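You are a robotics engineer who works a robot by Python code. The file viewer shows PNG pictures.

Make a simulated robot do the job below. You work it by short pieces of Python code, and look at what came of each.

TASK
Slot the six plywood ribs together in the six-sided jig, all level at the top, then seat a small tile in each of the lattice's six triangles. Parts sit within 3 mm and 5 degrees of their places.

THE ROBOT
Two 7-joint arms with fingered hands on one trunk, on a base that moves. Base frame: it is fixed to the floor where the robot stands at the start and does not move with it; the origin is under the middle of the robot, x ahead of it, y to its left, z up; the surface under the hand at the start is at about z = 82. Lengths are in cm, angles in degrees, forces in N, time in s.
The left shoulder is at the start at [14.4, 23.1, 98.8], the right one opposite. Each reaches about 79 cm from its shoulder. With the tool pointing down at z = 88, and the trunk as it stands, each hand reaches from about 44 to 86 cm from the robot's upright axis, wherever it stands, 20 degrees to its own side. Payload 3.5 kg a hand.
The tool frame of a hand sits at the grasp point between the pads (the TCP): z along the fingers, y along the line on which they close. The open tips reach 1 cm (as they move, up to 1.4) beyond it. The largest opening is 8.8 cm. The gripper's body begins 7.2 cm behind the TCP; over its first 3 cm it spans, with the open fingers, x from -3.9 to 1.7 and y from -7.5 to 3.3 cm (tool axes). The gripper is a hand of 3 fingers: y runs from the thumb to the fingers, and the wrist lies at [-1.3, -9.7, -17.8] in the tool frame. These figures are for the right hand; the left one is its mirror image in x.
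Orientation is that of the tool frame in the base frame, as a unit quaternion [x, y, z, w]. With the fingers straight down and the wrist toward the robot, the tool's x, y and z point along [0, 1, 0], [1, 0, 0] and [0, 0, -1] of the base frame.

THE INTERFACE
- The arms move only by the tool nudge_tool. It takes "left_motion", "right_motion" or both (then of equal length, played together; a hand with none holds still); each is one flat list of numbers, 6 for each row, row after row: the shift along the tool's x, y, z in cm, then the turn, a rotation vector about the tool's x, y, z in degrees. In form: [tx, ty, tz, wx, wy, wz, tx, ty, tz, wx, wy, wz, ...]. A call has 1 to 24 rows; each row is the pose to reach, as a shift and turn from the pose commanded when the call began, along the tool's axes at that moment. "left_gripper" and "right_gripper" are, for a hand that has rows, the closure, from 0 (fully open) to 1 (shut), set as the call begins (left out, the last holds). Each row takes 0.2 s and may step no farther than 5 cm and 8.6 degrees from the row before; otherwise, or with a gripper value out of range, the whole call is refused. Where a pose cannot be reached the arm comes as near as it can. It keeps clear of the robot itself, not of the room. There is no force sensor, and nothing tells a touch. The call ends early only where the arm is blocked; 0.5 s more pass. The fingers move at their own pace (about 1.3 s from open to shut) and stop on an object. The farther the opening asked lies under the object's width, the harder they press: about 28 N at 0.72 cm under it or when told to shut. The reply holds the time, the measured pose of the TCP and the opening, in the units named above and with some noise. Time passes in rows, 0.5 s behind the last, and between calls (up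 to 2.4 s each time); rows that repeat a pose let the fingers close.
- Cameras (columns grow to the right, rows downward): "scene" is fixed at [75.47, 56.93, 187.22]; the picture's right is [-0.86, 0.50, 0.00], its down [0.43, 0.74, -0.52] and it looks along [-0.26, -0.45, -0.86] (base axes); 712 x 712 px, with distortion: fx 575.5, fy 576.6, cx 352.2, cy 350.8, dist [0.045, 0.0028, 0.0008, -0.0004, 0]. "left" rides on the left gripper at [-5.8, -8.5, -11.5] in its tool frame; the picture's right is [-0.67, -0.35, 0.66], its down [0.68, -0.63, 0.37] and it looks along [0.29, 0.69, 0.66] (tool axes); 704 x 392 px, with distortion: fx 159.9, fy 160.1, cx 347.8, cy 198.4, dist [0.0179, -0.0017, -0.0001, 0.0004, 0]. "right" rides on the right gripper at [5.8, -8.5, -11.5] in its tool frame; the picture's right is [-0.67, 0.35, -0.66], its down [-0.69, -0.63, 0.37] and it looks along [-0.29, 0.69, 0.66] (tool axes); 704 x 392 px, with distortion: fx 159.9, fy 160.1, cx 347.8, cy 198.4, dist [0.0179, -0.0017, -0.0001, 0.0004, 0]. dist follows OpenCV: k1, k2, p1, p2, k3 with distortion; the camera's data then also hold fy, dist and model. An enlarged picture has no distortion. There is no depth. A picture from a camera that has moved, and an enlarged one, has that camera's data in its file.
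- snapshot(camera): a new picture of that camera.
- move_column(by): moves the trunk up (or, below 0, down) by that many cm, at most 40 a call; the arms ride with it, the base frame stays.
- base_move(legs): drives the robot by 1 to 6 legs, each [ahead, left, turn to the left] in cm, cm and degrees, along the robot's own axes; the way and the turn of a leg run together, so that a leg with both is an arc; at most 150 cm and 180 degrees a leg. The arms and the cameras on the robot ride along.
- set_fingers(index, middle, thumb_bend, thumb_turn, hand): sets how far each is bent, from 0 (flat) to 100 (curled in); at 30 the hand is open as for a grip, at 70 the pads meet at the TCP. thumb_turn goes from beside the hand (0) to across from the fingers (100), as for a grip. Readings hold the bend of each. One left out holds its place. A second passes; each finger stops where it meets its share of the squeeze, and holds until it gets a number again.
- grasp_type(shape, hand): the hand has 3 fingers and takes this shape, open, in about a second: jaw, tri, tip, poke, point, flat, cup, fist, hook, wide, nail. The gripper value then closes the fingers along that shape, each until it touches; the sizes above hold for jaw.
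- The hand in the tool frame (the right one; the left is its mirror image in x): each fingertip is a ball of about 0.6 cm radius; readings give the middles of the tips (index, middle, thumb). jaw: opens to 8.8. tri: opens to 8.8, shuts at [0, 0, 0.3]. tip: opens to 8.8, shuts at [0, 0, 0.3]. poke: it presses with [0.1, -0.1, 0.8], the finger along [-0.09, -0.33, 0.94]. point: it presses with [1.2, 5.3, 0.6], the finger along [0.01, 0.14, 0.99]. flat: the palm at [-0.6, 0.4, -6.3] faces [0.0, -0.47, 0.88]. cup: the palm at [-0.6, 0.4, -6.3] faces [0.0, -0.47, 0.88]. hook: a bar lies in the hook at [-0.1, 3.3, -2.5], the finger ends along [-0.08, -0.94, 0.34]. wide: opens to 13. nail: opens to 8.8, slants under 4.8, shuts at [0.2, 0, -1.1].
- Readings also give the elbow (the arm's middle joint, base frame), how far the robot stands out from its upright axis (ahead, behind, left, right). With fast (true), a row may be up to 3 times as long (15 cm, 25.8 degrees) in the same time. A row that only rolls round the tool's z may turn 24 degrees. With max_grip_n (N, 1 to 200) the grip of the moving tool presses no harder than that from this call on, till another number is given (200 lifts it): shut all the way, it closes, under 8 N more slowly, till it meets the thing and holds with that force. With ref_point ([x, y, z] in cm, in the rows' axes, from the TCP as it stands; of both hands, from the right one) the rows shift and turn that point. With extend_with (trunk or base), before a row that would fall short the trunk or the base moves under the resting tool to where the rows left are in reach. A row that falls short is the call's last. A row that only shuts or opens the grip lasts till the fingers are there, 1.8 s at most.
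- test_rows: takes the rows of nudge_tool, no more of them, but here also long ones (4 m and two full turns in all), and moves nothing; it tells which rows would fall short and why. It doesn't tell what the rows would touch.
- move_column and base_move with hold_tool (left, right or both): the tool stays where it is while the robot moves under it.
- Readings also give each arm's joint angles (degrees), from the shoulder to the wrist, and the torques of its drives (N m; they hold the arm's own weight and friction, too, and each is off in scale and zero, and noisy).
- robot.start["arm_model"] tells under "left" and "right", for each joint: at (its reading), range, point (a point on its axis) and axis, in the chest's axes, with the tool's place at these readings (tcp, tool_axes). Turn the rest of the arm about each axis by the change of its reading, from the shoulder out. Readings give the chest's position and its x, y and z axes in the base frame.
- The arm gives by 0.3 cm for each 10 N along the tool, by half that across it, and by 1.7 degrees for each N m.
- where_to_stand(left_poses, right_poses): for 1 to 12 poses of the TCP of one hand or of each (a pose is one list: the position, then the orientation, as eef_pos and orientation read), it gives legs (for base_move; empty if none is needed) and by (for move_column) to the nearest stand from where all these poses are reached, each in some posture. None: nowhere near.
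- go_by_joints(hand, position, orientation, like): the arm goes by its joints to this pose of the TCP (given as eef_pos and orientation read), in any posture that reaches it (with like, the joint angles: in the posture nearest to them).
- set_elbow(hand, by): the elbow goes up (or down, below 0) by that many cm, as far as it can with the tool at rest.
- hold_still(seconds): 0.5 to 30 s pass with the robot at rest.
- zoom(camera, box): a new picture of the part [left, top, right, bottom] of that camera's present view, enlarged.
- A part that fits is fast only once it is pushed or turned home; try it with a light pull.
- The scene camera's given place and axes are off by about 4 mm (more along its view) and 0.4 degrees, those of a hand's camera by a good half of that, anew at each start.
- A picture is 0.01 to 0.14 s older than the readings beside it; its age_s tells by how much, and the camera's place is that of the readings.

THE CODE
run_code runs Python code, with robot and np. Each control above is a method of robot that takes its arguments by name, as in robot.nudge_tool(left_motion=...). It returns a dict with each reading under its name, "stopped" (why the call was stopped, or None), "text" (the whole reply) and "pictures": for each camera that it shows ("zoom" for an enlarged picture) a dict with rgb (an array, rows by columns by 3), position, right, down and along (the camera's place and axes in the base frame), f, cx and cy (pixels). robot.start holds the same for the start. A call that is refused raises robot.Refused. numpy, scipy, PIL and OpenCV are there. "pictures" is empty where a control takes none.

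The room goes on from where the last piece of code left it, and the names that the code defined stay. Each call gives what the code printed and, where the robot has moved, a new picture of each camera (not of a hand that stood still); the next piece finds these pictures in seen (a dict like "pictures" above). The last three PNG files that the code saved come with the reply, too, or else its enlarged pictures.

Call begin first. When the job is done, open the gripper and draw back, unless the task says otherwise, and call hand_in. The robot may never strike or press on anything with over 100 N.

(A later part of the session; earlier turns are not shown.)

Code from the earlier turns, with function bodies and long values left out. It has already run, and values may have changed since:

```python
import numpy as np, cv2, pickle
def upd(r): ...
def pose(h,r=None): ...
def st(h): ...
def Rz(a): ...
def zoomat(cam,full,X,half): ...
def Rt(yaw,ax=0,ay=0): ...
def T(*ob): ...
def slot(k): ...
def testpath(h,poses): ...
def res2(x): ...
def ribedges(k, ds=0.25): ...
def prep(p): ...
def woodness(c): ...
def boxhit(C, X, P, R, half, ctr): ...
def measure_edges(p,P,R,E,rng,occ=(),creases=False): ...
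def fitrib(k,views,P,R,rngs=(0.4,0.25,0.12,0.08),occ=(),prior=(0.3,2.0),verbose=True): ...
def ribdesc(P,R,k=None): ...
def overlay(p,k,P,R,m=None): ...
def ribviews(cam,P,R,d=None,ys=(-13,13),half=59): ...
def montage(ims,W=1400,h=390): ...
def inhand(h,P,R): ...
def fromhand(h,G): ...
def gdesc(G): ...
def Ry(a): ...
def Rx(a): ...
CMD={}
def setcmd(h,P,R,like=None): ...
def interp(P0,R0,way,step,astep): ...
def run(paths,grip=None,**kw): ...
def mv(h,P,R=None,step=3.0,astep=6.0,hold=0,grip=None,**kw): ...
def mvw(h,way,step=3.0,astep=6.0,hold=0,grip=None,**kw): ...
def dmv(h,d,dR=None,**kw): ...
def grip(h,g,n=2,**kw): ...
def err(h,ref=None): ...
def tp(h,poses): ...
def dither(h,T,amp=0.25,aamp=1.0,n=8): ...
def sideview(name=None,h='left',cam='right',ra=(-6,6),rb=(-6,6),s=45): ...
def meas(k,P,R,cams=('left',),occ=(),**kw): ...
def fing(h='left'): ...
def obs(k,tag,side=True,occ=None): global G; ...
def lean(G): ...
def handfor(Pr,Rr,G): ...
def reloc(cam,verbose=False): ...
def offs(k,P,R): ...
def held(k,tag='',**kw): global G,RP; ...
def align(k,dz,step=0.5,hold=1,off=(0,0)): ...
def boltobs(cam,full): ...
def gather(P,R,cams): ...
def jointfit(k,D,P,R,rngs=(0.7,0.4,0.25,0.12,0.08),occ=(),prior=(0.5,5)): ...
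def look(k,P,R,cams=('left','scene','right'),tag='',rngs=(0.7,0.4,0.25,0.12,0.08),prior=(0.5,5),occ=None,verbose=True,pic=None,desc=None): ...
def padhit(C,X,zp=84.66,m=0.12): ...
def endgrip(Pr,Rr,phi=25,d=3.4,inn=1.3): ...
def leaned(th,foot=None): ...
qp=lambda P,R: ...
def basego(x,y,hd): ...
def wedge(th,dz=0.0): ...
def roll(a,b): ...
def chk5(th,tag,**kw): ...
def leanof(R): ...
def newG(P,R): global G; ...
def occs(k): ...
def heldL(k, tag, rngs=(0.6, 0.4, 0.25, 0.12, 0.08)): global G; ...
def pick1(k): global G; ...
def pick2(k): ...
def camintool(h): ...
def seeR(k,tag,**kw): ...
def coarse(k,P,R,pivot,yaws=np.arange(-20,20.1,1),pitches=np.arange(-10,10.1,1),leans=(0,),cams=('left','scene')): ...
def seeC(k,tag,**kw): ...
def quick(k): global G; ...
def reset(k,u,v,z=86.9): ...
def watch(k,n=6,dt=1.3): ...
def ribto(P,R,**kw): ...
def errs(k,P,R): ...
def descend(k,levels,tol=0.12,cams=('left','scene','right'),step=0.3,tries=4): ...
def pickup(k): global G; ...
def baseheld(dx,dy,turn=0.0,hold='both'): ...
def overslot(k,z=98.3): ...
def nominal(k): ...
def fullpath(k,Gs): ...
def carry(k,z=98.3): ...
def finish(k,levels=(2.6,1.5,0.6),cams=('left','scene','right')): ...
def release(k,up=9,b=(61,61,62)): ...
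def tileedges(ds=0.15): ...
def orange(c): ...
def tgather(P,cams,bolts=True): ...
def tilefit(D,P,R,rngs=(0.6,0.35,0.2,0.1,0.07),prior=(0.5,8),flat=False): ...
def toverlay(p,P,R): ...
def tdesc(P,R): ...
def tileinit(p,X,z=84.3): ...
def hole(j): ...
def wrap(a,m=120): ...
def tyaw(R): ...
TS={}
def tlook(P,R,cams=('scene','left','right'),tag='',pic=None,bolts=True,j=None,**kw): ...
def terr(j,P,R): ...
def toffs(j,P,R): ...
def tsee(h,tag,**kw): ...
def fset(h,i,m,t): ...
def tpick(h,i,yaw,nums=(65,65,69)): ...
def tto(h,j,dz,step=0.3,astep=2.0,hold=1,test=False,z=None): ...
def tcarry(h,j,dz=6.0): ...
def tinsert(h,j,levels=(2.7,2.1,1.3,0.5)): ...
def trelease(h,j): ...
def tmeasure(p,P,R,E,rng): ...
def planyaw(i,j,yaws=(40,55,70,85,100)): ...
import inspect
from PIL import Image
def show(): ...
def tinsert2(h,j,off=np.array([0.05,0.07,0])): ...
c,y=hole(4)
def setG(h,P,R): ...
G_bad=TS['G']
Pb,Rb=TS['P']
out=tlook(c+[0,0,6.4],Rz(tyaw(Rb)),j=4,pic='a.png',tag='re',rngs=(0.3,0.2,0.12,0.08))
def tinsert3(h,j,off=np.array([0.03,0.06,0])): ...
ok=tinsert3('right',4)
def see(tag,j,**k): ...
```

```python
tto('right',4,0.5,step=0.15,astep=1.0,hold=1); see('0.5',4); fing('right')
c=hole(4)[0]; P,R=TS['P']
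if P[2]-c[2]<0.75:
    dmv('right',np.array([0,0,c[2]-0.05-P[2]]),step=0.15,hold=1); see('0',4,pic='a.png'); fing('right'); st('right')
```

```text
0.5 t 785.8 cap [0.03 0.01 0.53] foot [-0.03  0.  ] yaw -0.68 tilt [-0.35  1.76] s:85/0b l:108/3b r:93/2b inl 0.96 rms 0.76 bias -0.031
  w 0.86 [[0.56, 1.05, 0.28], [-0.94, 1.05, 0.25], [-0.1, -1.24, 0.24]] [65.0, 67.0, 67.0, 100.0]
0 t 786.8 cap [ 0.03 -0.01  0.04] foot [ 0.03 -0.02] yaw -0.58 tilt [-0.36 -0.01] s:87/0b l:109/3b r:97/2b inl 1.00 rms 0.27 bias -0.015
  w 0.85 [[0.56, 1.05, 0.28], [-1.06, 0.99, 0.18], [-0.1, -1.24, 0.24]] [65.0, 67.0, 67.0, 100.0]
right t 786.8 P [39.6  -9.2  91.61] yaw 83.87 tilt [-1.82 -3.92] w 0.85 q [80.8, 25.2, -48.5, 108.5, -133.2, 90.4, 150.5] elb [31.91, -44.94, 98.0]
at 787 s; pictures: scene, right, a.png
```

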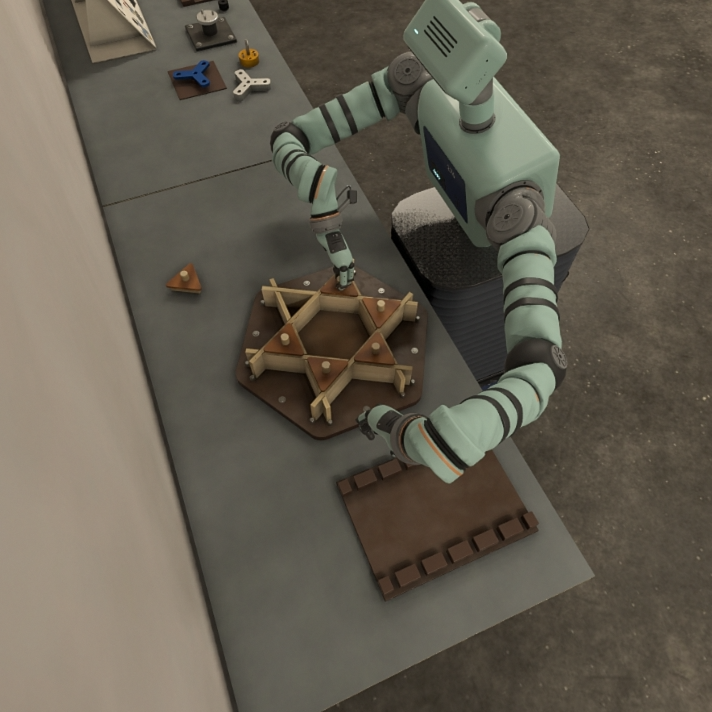

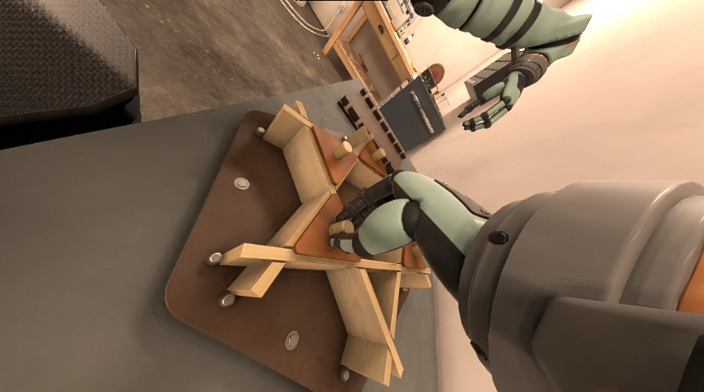

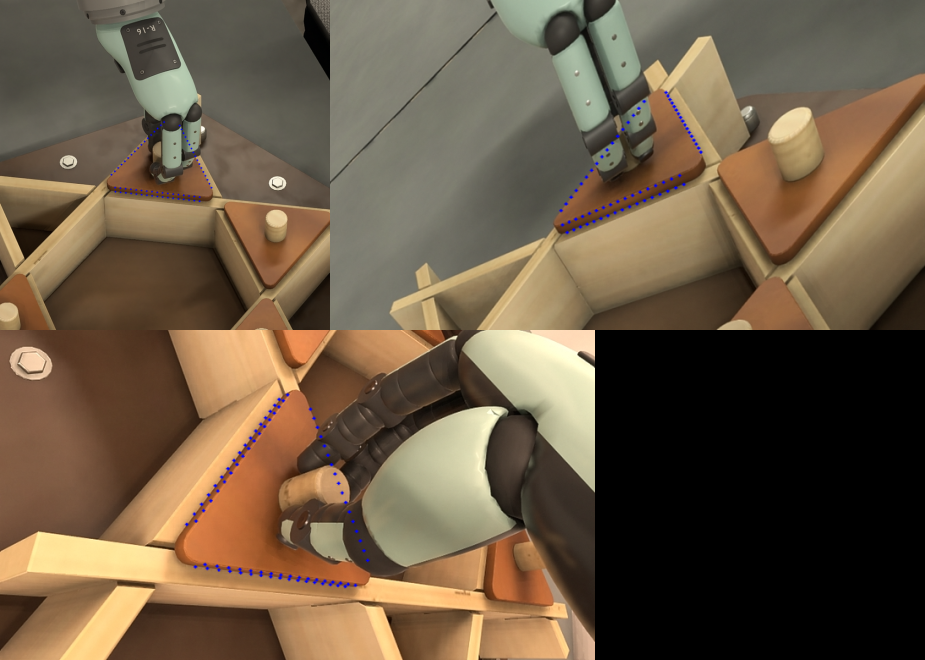

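```python
trelease('right',4)
ok=tpick('right',3,32); print(ok); show()
```

```text
w 3.04 [[0.5, 2.29, 0.26], [-0.98, 2.27, 0.34], [-0.21, -2.29, 0.22]] [56.0, 56.0, 55.0, 100.0]
free t 790.2 cap [ 0.03 -0.    0.03] foot [ 0.02 -0.01] yaw -0.49 tilt [-0.18  0.17] s:132/0b l:121/3b r:132/3b inl 0.96 rms 0.64 bias -0.014
table t 794.9 P [ 66.68 -32.08  84.33] yaw 112.36 tilt [-0.  0.] s:135/0b r:127/0b inl 1.00 rms 0.32 bias -0.026
  w 0.73 [[0.29, 1.21, 0.36], [-0.98, 1.21, 0.36], [-0.06, -0.88, 0.3]] [65.0, 65.0, 68.0, 100.0]
closed t 799.3 P [ 66.86 -32.    84.47] yaw 113.36 tilt [ 1.09 -0.17] s:100/0b l:95/0b r:91/0b inl 1.00 rms 0.46 bias -0.024
  w 0.73 [[0.37, 1.2, 0.16], [-0.98, 1.21, 0.36], [-0.06, -0.88, 0.3]] [65.0, 65.0, 68.0, 100.0]
up 1 t 801.4 P [ 66.94 -31.95  85.35] yaw 113.68 tilt [ 3.94 -0.39] s:97/0b l:60/0b r:92/0b inl 0.99 rms 0.41 bias -0.022
in hand [-0.181  0.387  1.285]
True
  right_eef_pos [66.67, -31.91, 86.43]
  right_joint angles [82.6, 30.7, -40.7, 55.4, -135.7, 76.1, 150.5]
  right_elbow [31.75, -47.4, 99.79]
  left_eef_pos [54.28, 30.4, 104.92]
  left_elbow [28.07, 32.95, 109.2]
  chest position [1.85, -14.0, 107.07]
  robot x, y, heading [-2.96, -13.34, -8.1]
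  trunk travel left (down, up) [-15.3, 30.2]
  right_width 0.73
at 801 s; pictures: scene, right, a.png
```

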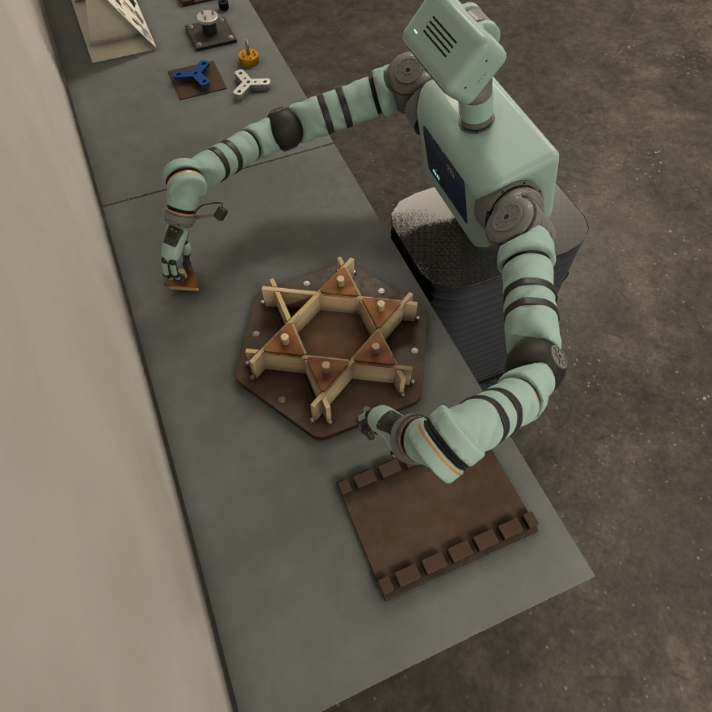

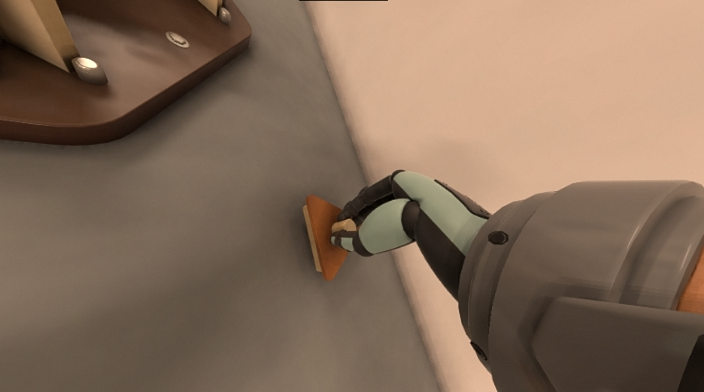

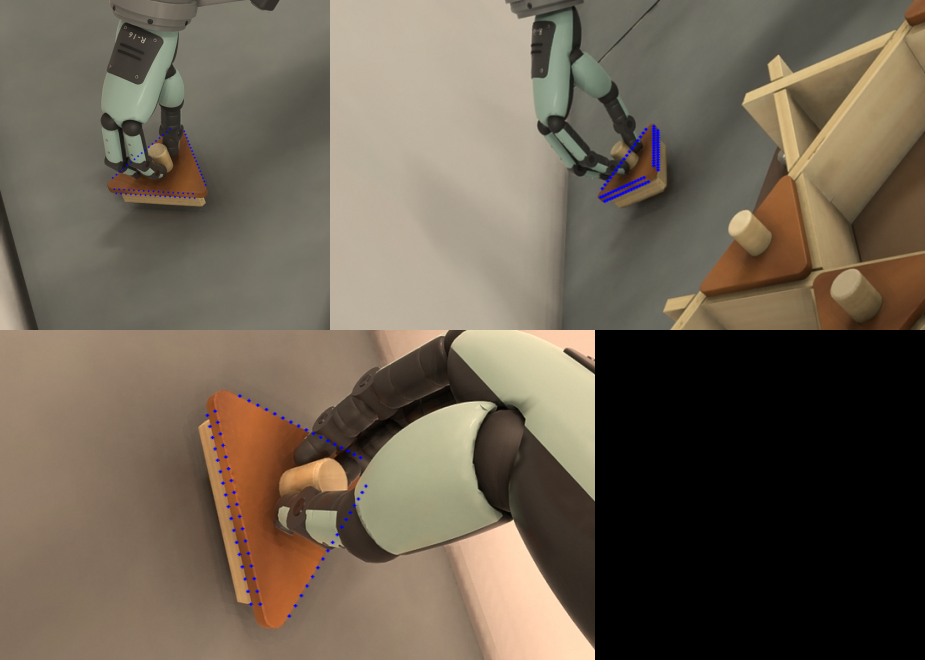

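```python
Pt,Rt_=tto('right',5,6.5,test=True); yw=np.degrees(np.arctan2(Rt_[1,1],Rt_[0,1])); print(Pt,yw)
assert 70<yw<110
tcarry('right',5,dz=6.5); show()
print(tp('right',[tto('right',5,0,test=True)]))
```

```text
[ 49.683 -10.704  98.088] 90.44021043253777
right t 808.3 P [ 49.81 -10.49  97.97] yaw 90.61 tilt [ 2.54 -3.31] w 0.67 q [96.2, 22.3, -46.3, 76.2, -119.4, 98.2, 120.9] elb [34.25, -41.24, 105.23]
  w 0.67 [[0.37, 1.2, 0.16], [-0.98, 1.21, 0.36], [-0.06, -0.88, 0.3]] [66.0, 65.0, 68.0, 100.0]
over t 808.3 cap [ 0.06 -0.05  6.43] foot [ 0.02 -0.06] yaw 0.77 tilt [-0.35  1.16] s:105/0b l:94/3b r:89/3b inl 1.00 rms 0.40 bias -0.026
  right_eef_pos [49.81, -10.49, 97.97]
  right_joint angles [96.2, 22.3, -46.3, 76.2, -119.4, 98.2, 120.9]
  right_elbow [34.25, -41.24, 105.23]
  left_eef_pos [54.28, 30.38, 104.93]
  left_elbow [28.17, 33.02, 108.79]
  chest position [1.79, -13.99, 106.88]
  robot x, y, heading [-2.96, -13.34, -8.1]
  trunk travel left (down, up) [-15.3, 30.2]
  right_width 0.67
every row is in reach
at 808 s; pictures: scene, right, a.png
```

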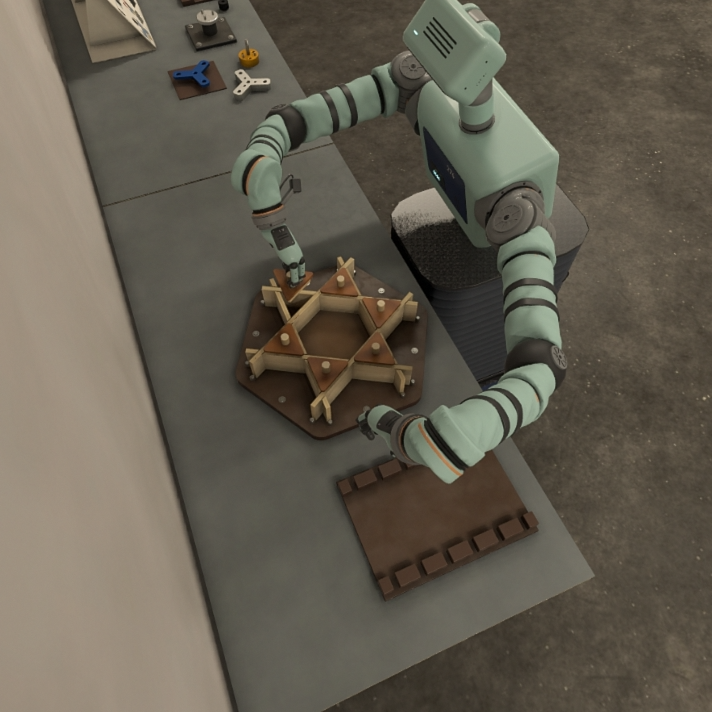

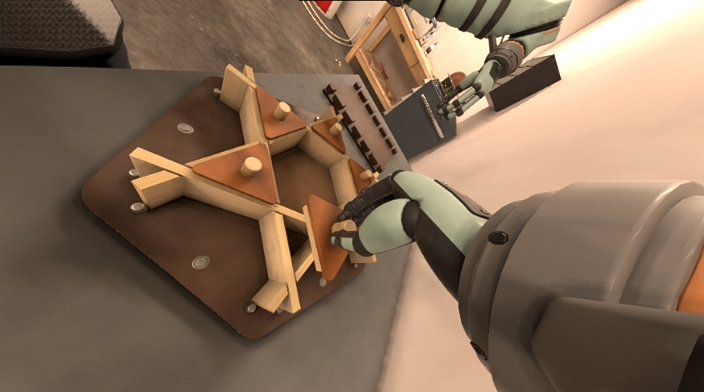

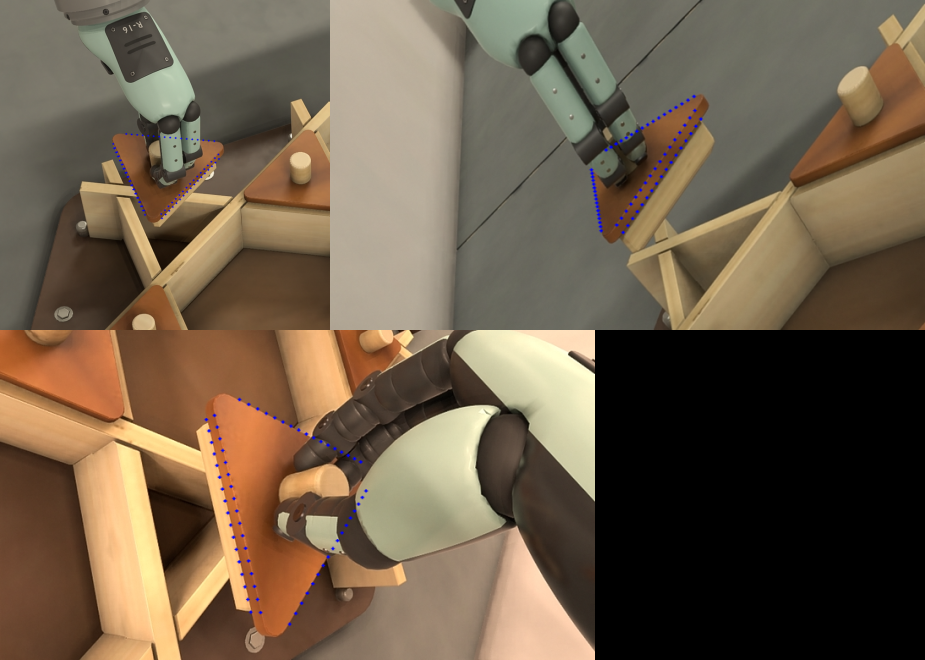

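```python
ok=tinsert3('right',5,off=np.array([0.04,0.03,0])); print(ok); fing('right'); show()
```

```text
3.6 t 809.7 cap [-0.03  0.08  3.63] foot [-0.04  0.08] yaw -0.38 tilt [-0.22  0.29] s:105/0b l:70/3b r:89/3b inl 0.98 rms 0.50 bias -0.025
2.7 t 810.9 cap [-0.   -0.09  2.7 ] foot [-0.02 -0.08] yaw 0.22 tilt [0.19 0.44] s:104/0b l:66/3b r:89/3b inl 0.98 rms 0.50 bias -0.023
2.35 t 811.7 cap [0.01 0.02 2.36] foot [-0.    0.02] yaw 0.20 tilt [0.17 0.43] s:102/0b l:66/3b r:90/3b inl 1.00 rms 0.40 bias -0.024
1.3 t 813.1 cap [-0.09  0.03  1.32] foot [-0.09  0.04] yaw 0.10 tilt [0.29 0.13] s:103/0b l:66/3b r:88/3b inl 1.00 rms 0.33 bias -0.024
0.6 t 814.2 cap [ 0.03 -0.01  0.62] foot [ 0.01 -0.  ] yaw 0.31 tilt [0.29 0.63] s:102/0b l:96/3b r:88/3b inl 0.99 rms 0.60 bias -0.027
0 t 815.7 cap [-0.05  0.    0.02] foot [-0.06 -0.  ] yaw 0.59 tilt [-0.1   0.22] s:89/0b l:109/3b r:88/3b inl 0.98 rms 0.54 bias -0.015
True
  w 0.75 [[0.62, 1.13, 0.52], [-0.91, 1.37, 0.3], [-0.04, -1.0, 0.36]] [64.0, 64.0, 69.0, 100.0]
  right_eef_pos [49.61, -10.69, 91.63]
  right_joint angles [88.3, 21.8, -48.2, 80.2, -122.5, 91.4, 122.7]
  right_elbow [33.71, -42.44, 101.26]
  left_eef_pos [54.26, 30.42, 104.91]
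  left_elbow [28.22, 32.85, 109.33]
  chest position [1.74, -13.97, 106.89]
  robot x, y, heading [-2.95, -13.34, -8.1]
  trunk travel left (down, up) [-15.3, 30.2]
  right_width 0.75
at 816 s; pictures: scene, right, a.png
```

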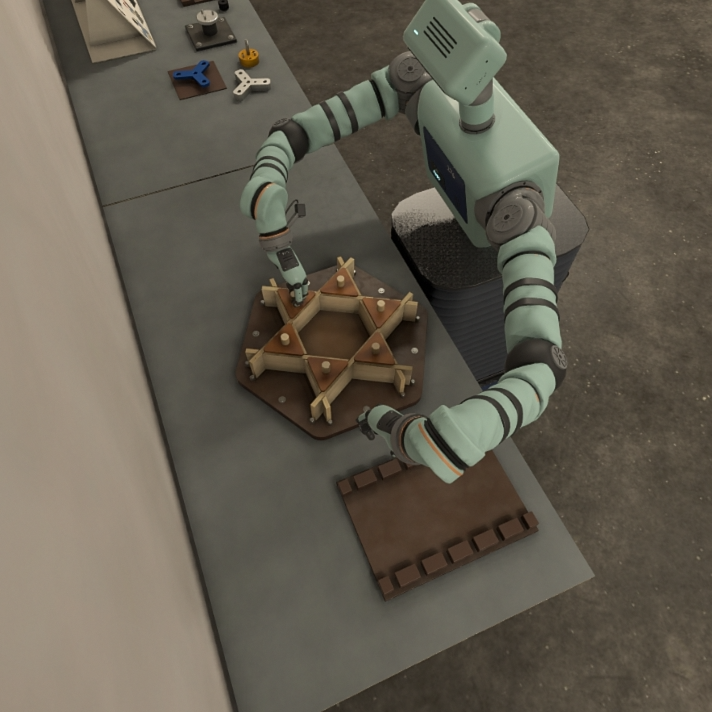

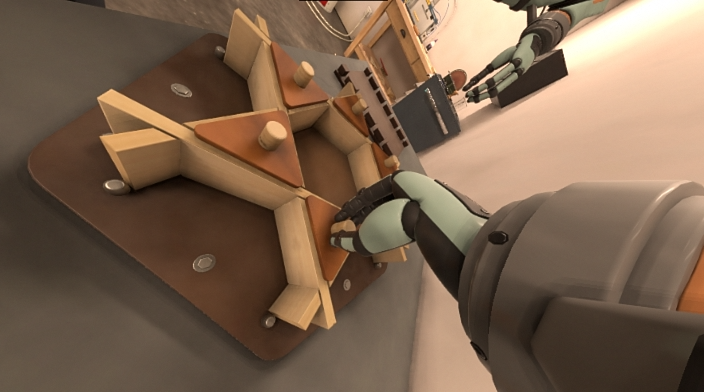

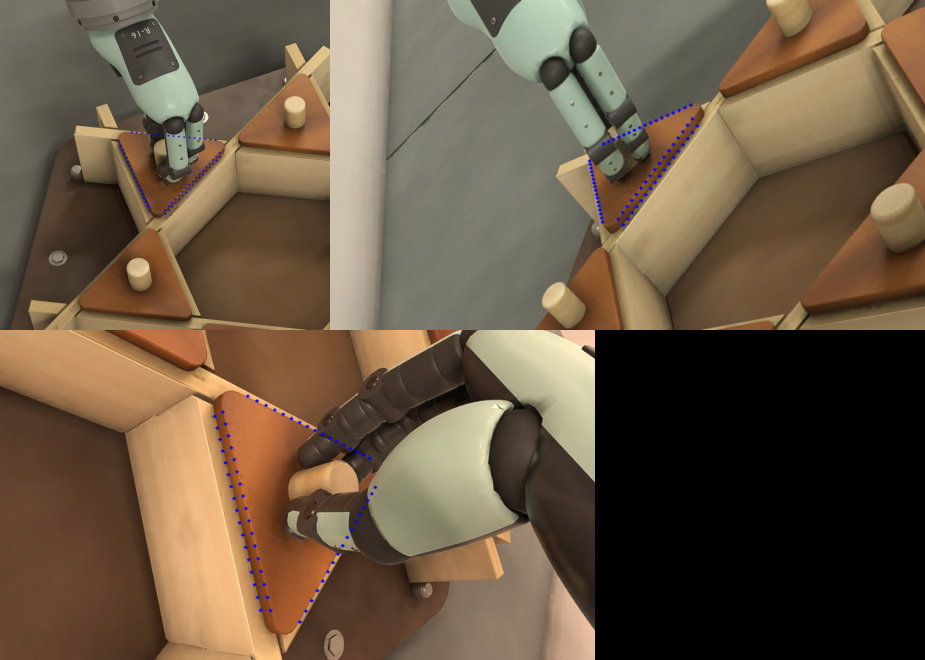

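```python
trelease('right',5)
mv('right',np.array([48,-24,104.]),Rt(80),step=2.5,hold=2)
for j in range(6):
    c,y=hole(j)
    tlook(c,Rz(y),j=j,tag='hole %d'%j,rngs=(0.3,0.2,0.12,0.08))
for k in range(1,7):
    look(k,*nominal(k),rngs=(0.25,0.12,0.08),tag='rib %d'%k)
z=robot.zoom(camera='scene',box=[225,240,445,460]); Image.fromarray(z['pictures']['zoom']['rgb']).save('/tmp/z1.png')
```

```text
w 3.0 [[0.76, 1.9, 0.56], [-0.9, 2.02, 0.23], [-0.37, -2.38, 0.26]] [55.0, 57.0, 56.0, 100.0]
free t 819.5 cap [-0.11  0.02  0.06] foot [-0.11 -0.01] yaw 0.01 tilt [-0.82  0.05] s:112/0b l:119/3b r:131/3b inl 1.00 rms 0.48 bias -0.014
hole 0 t 821.2 cap [-0.01  0.1   0.03] foot [-0.01  0.1 ] yaw 0.13 tilt [-0.11 -0.05] s:135/0b l:123/3b r:96/3b inl 1.00 rms 0.29 bias -0.016
hole 1 t 821.2 cap [0.04 0.09 0.01] foot [0.05 0.1 ] yaw 0.07 tilt [ 0.11 -0.14] s:105/0b l:129/3b r:120/3b inl 1.00 rms 0.33 bias -0.017
hole 2 t 821.2 cap [-0.05 -0.04  0.01] foot [-0.05 -0.04] yaw 0.21 tilt [-0.14  0.07] s:116/0b l:75/3b r:122/3b inl 1.00 rms 0.33 bias -0.008
hole 3 t 821.2 cap [0.03 0.06 0.02] foot [0.03 0.06] yaw -0.04 tilt [ 0.   -0.06] s:134/0b l:60/3b r:119/3b inl 0.99 rms 0.38 bias -0.017
hole 4 t 821.2 cap [0.01 0.02 0.05] foot [0.02 0.02] yaw -0.30 tilt [-0.17 -0.11] s:135/0b l:120/3b r:100/3b inl 1.00 rms 0.29 bias -0.010
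hole 5 t 821.2 cap [-0.11  0.01  0.05] foot [-0.11 -0.02] yaw 0.06 tilt [-0.77 -0.03] s:113/0b l:119/3b r:133/3b inl 0.99 rms 0.46 bias -0.010
rib 1 t 821.2 top [-0.01  0.04 -0.02] pitch -0.06 lean 0.08 yaw 0.06 bot- [-0.01  0.03 -0.  ] bot+ [-0.03  0.03 -0.03] l:183/3b s:144/0b r:165/3b inl 1.00
rib 2 t 821.2 top [-0.03  0.04 -0.05] pitch -0.13 lean -0.09 yaw -0.07 bot- [-0.03  0.02 -0.02] bot+ [ 0.    0.02 -0.08] l:137/3b s:155/0b r:153/3b inl 1.00
rib 3 t 821.2 top [-0.02 -0.01 -0.01] pitch -0.04 lean -0.00 yaw 0.03 bot- [-0.01 -0.01  0.  ] bot+ [-0.03 -0.01 -0.01] l:135/3b s:207/0b r:82/3b inl 0.99
rib 4 t 821.2 top [ 0.02 -0.01 -0.1 ] pitch -0.10 lean -0.13 yaw 0.01 bot- [ 0.03 -0.02 -0.08] bot+ [ 0.03 -0.02 -0.12] l:278/3b s:177/0b r:60/3b inl 0.95
rib 5 t 821.2 top [-0.02  0.01 -0.03] pitch -0.06 lean 0.02 yaw -0.05 bot- [-0.04  0.01 -0.02] bot+ [-0.01  0.01 -0.05] l:161/3b s:133/0b r:198/3b inl 1.00
rib 6 t 821.2 top [-0.04 -0.02 -0.  ] pitch 0.02 lean -0.19 yaw 0.03 bot- [-0.02 -0.02 -0.01] bot+ [-0.03 -0.02 -0.  ] l:116/3b s:185/0b r:153/3b inl 1.00
at 821 s; pictures: scene, right, a.png, z1.png
```

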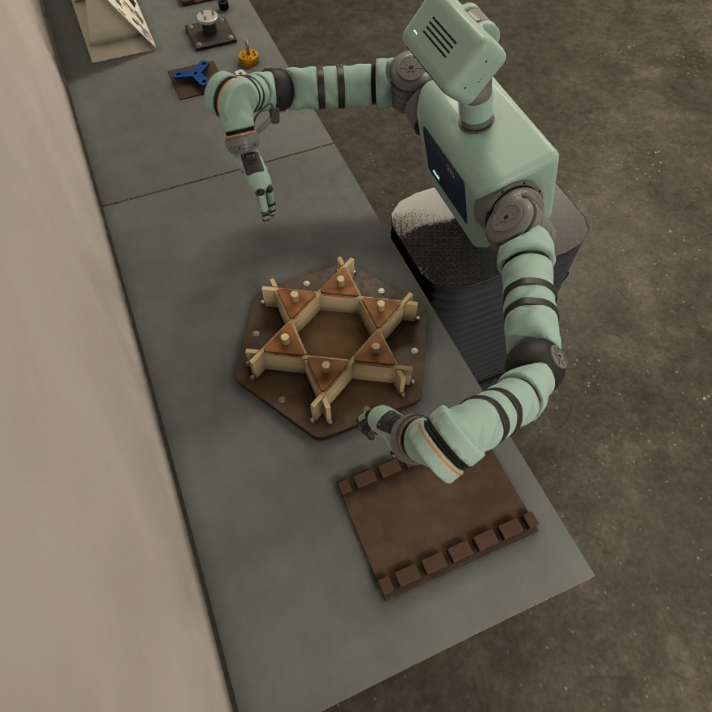

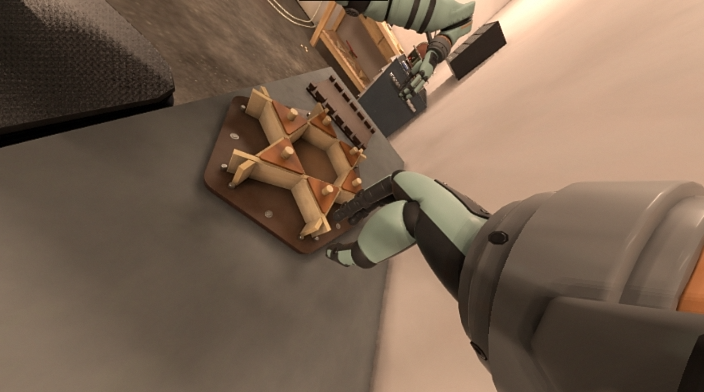

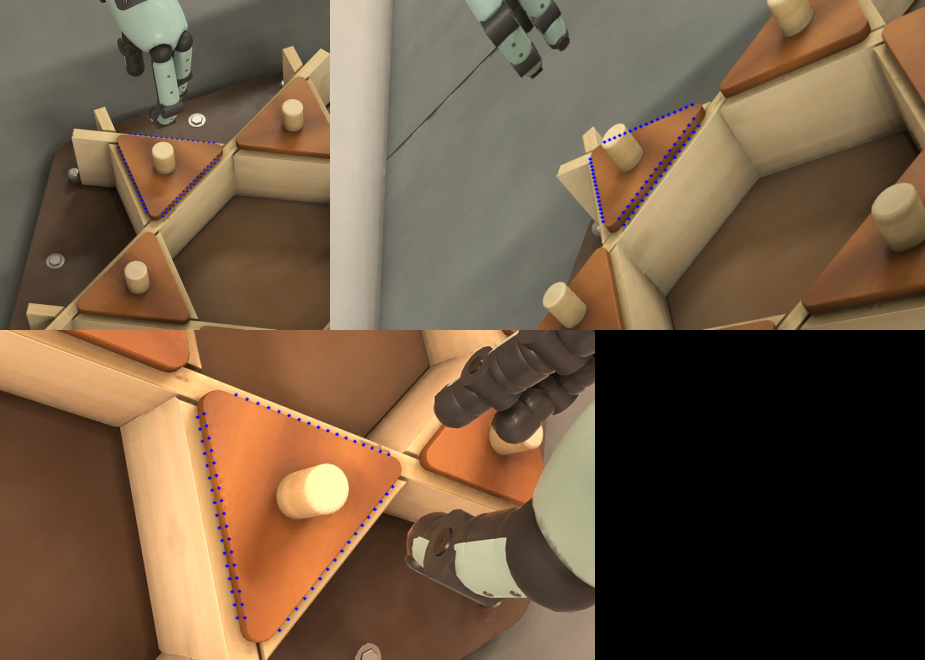

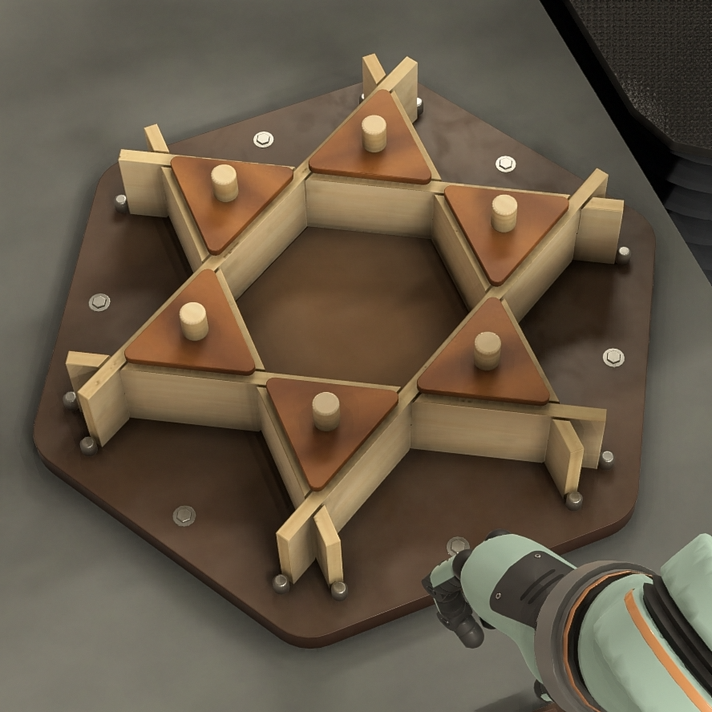

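```python
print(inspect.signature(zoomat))
c,y=hole(5)
ims=[]
for cam in ('right','left'):
    s=robot.snapshot(camera=cam)['pictures'][cam]
    d=c-np.array(s['position']); u=s['cx']+s['f']*d@s['right']/(d@s['along']); v=s['cy']+s['f']*d@s['down']/(d@s['along'])
    w=48 if cam=='right' else 36
    z=robot.zoom(camera=cam,box=[u-w,v-w*0.6,u+w,v+w*0.6])['pictures']['zoom']['rgb']
    Image.fromarray(z).save('/tmp/c_%s.png'%cam)
```

```text
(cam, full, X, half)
at 821 s; pictures: c_right.png, c_left.png
```

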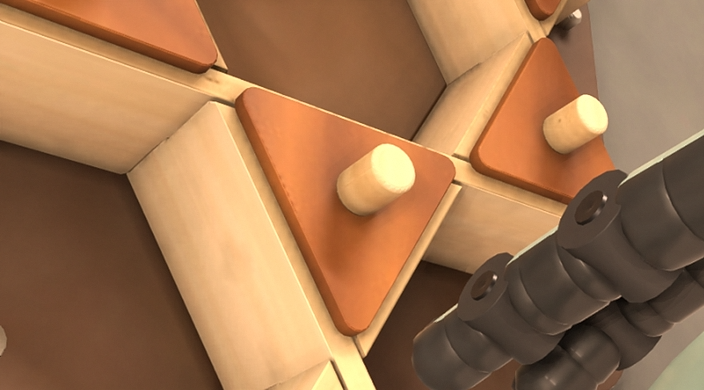

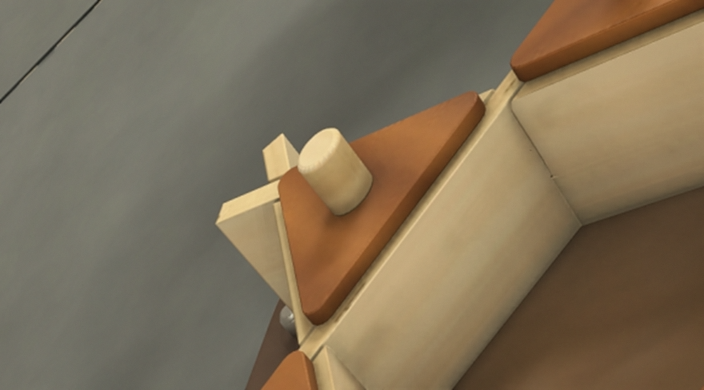

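```python
r=upd(robot.grasp_type(shape='jaw',hand='right')); r=upd(robot.grasp_type(shape='jaw',hand='left'))
r=upd(robot.move_column(by=6)); print(r['stopped']); show()
r=upd(robot.base_move(legs=[[-22,6,0]])); print(r['stopped'])
r=upd(robot.hold_still(seconds=3)); show(); print(r['left_width'],r['right_width'])
for h in ('left','right'): CMD[h]=pose(h)
z=robot.zoom(camera='scene',box=[225,240,445,460]); Image.fromarray(z['pictures']['zoom']['rgb']).save('/tmp/z1.png')
```

```text
None
  right_eef_pos [48.1, -23.95, 109.66]
  right_joint angles [92.3, 44.5, -48.8, 83.5, -102.6, 96.3, 123.1]
  right_elbow [28.04, -52.0, 116.97]
  left_eef_pos [54.25, 30.38, 110.77]
  left_elbow [27.18, 31.8, 117.59]
  chest position [-0.78, -13.58, 113.55]
  robot x, y, heading [-2.96, -13.34, -8.1]
  trunk travel left (down, up) [-21.3, 24.2]
  right_width 8.21
None
  right_eef_pos [27.76, -15.22, 109.76]
  right_joint angles [92.4, 44.6, -48.7, 83.6, -102.6, 96.4, 123.1]
  right_elbow [7.51, -43.16, 116.75]
  left_eef_pos [33.83, 39.44, 110.93]
  left_elbow [6.9, 41.02, 117.5]
  chest position [-21.23, -4.69, 113.47]
  robot x, y, heading [-23.58, -4.47, -8.2]
  trunk travel left (down, up) [-21.2, 24.2]
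  right_width 8.21
8.16 8.21
at 830 s; pictures: scene, right, left, z1.png
```

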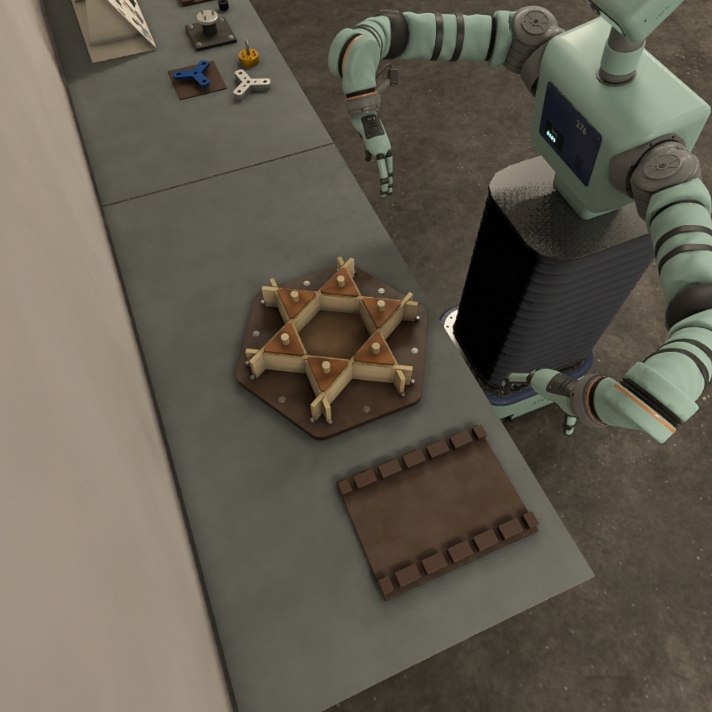

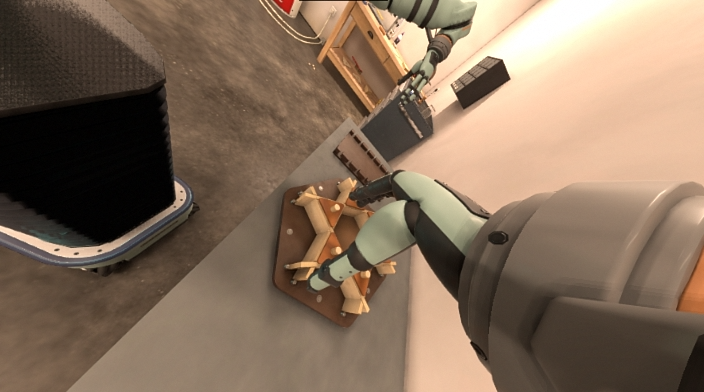

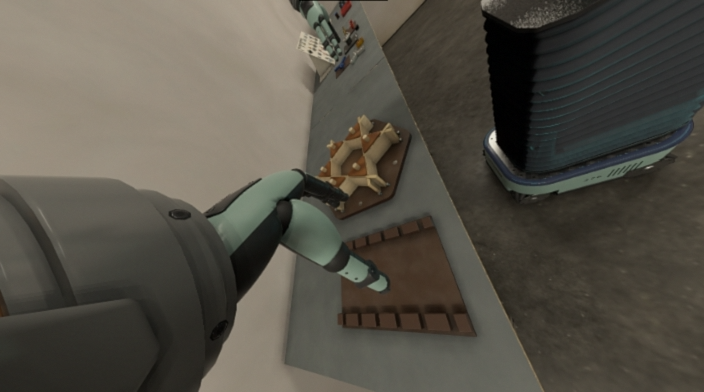

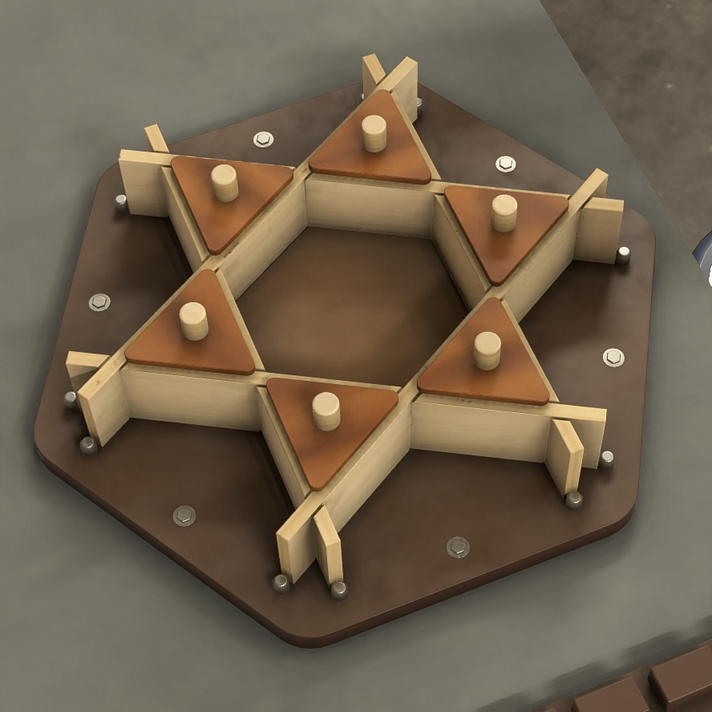

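Request:
hand_in()

```text
Handed in.
```

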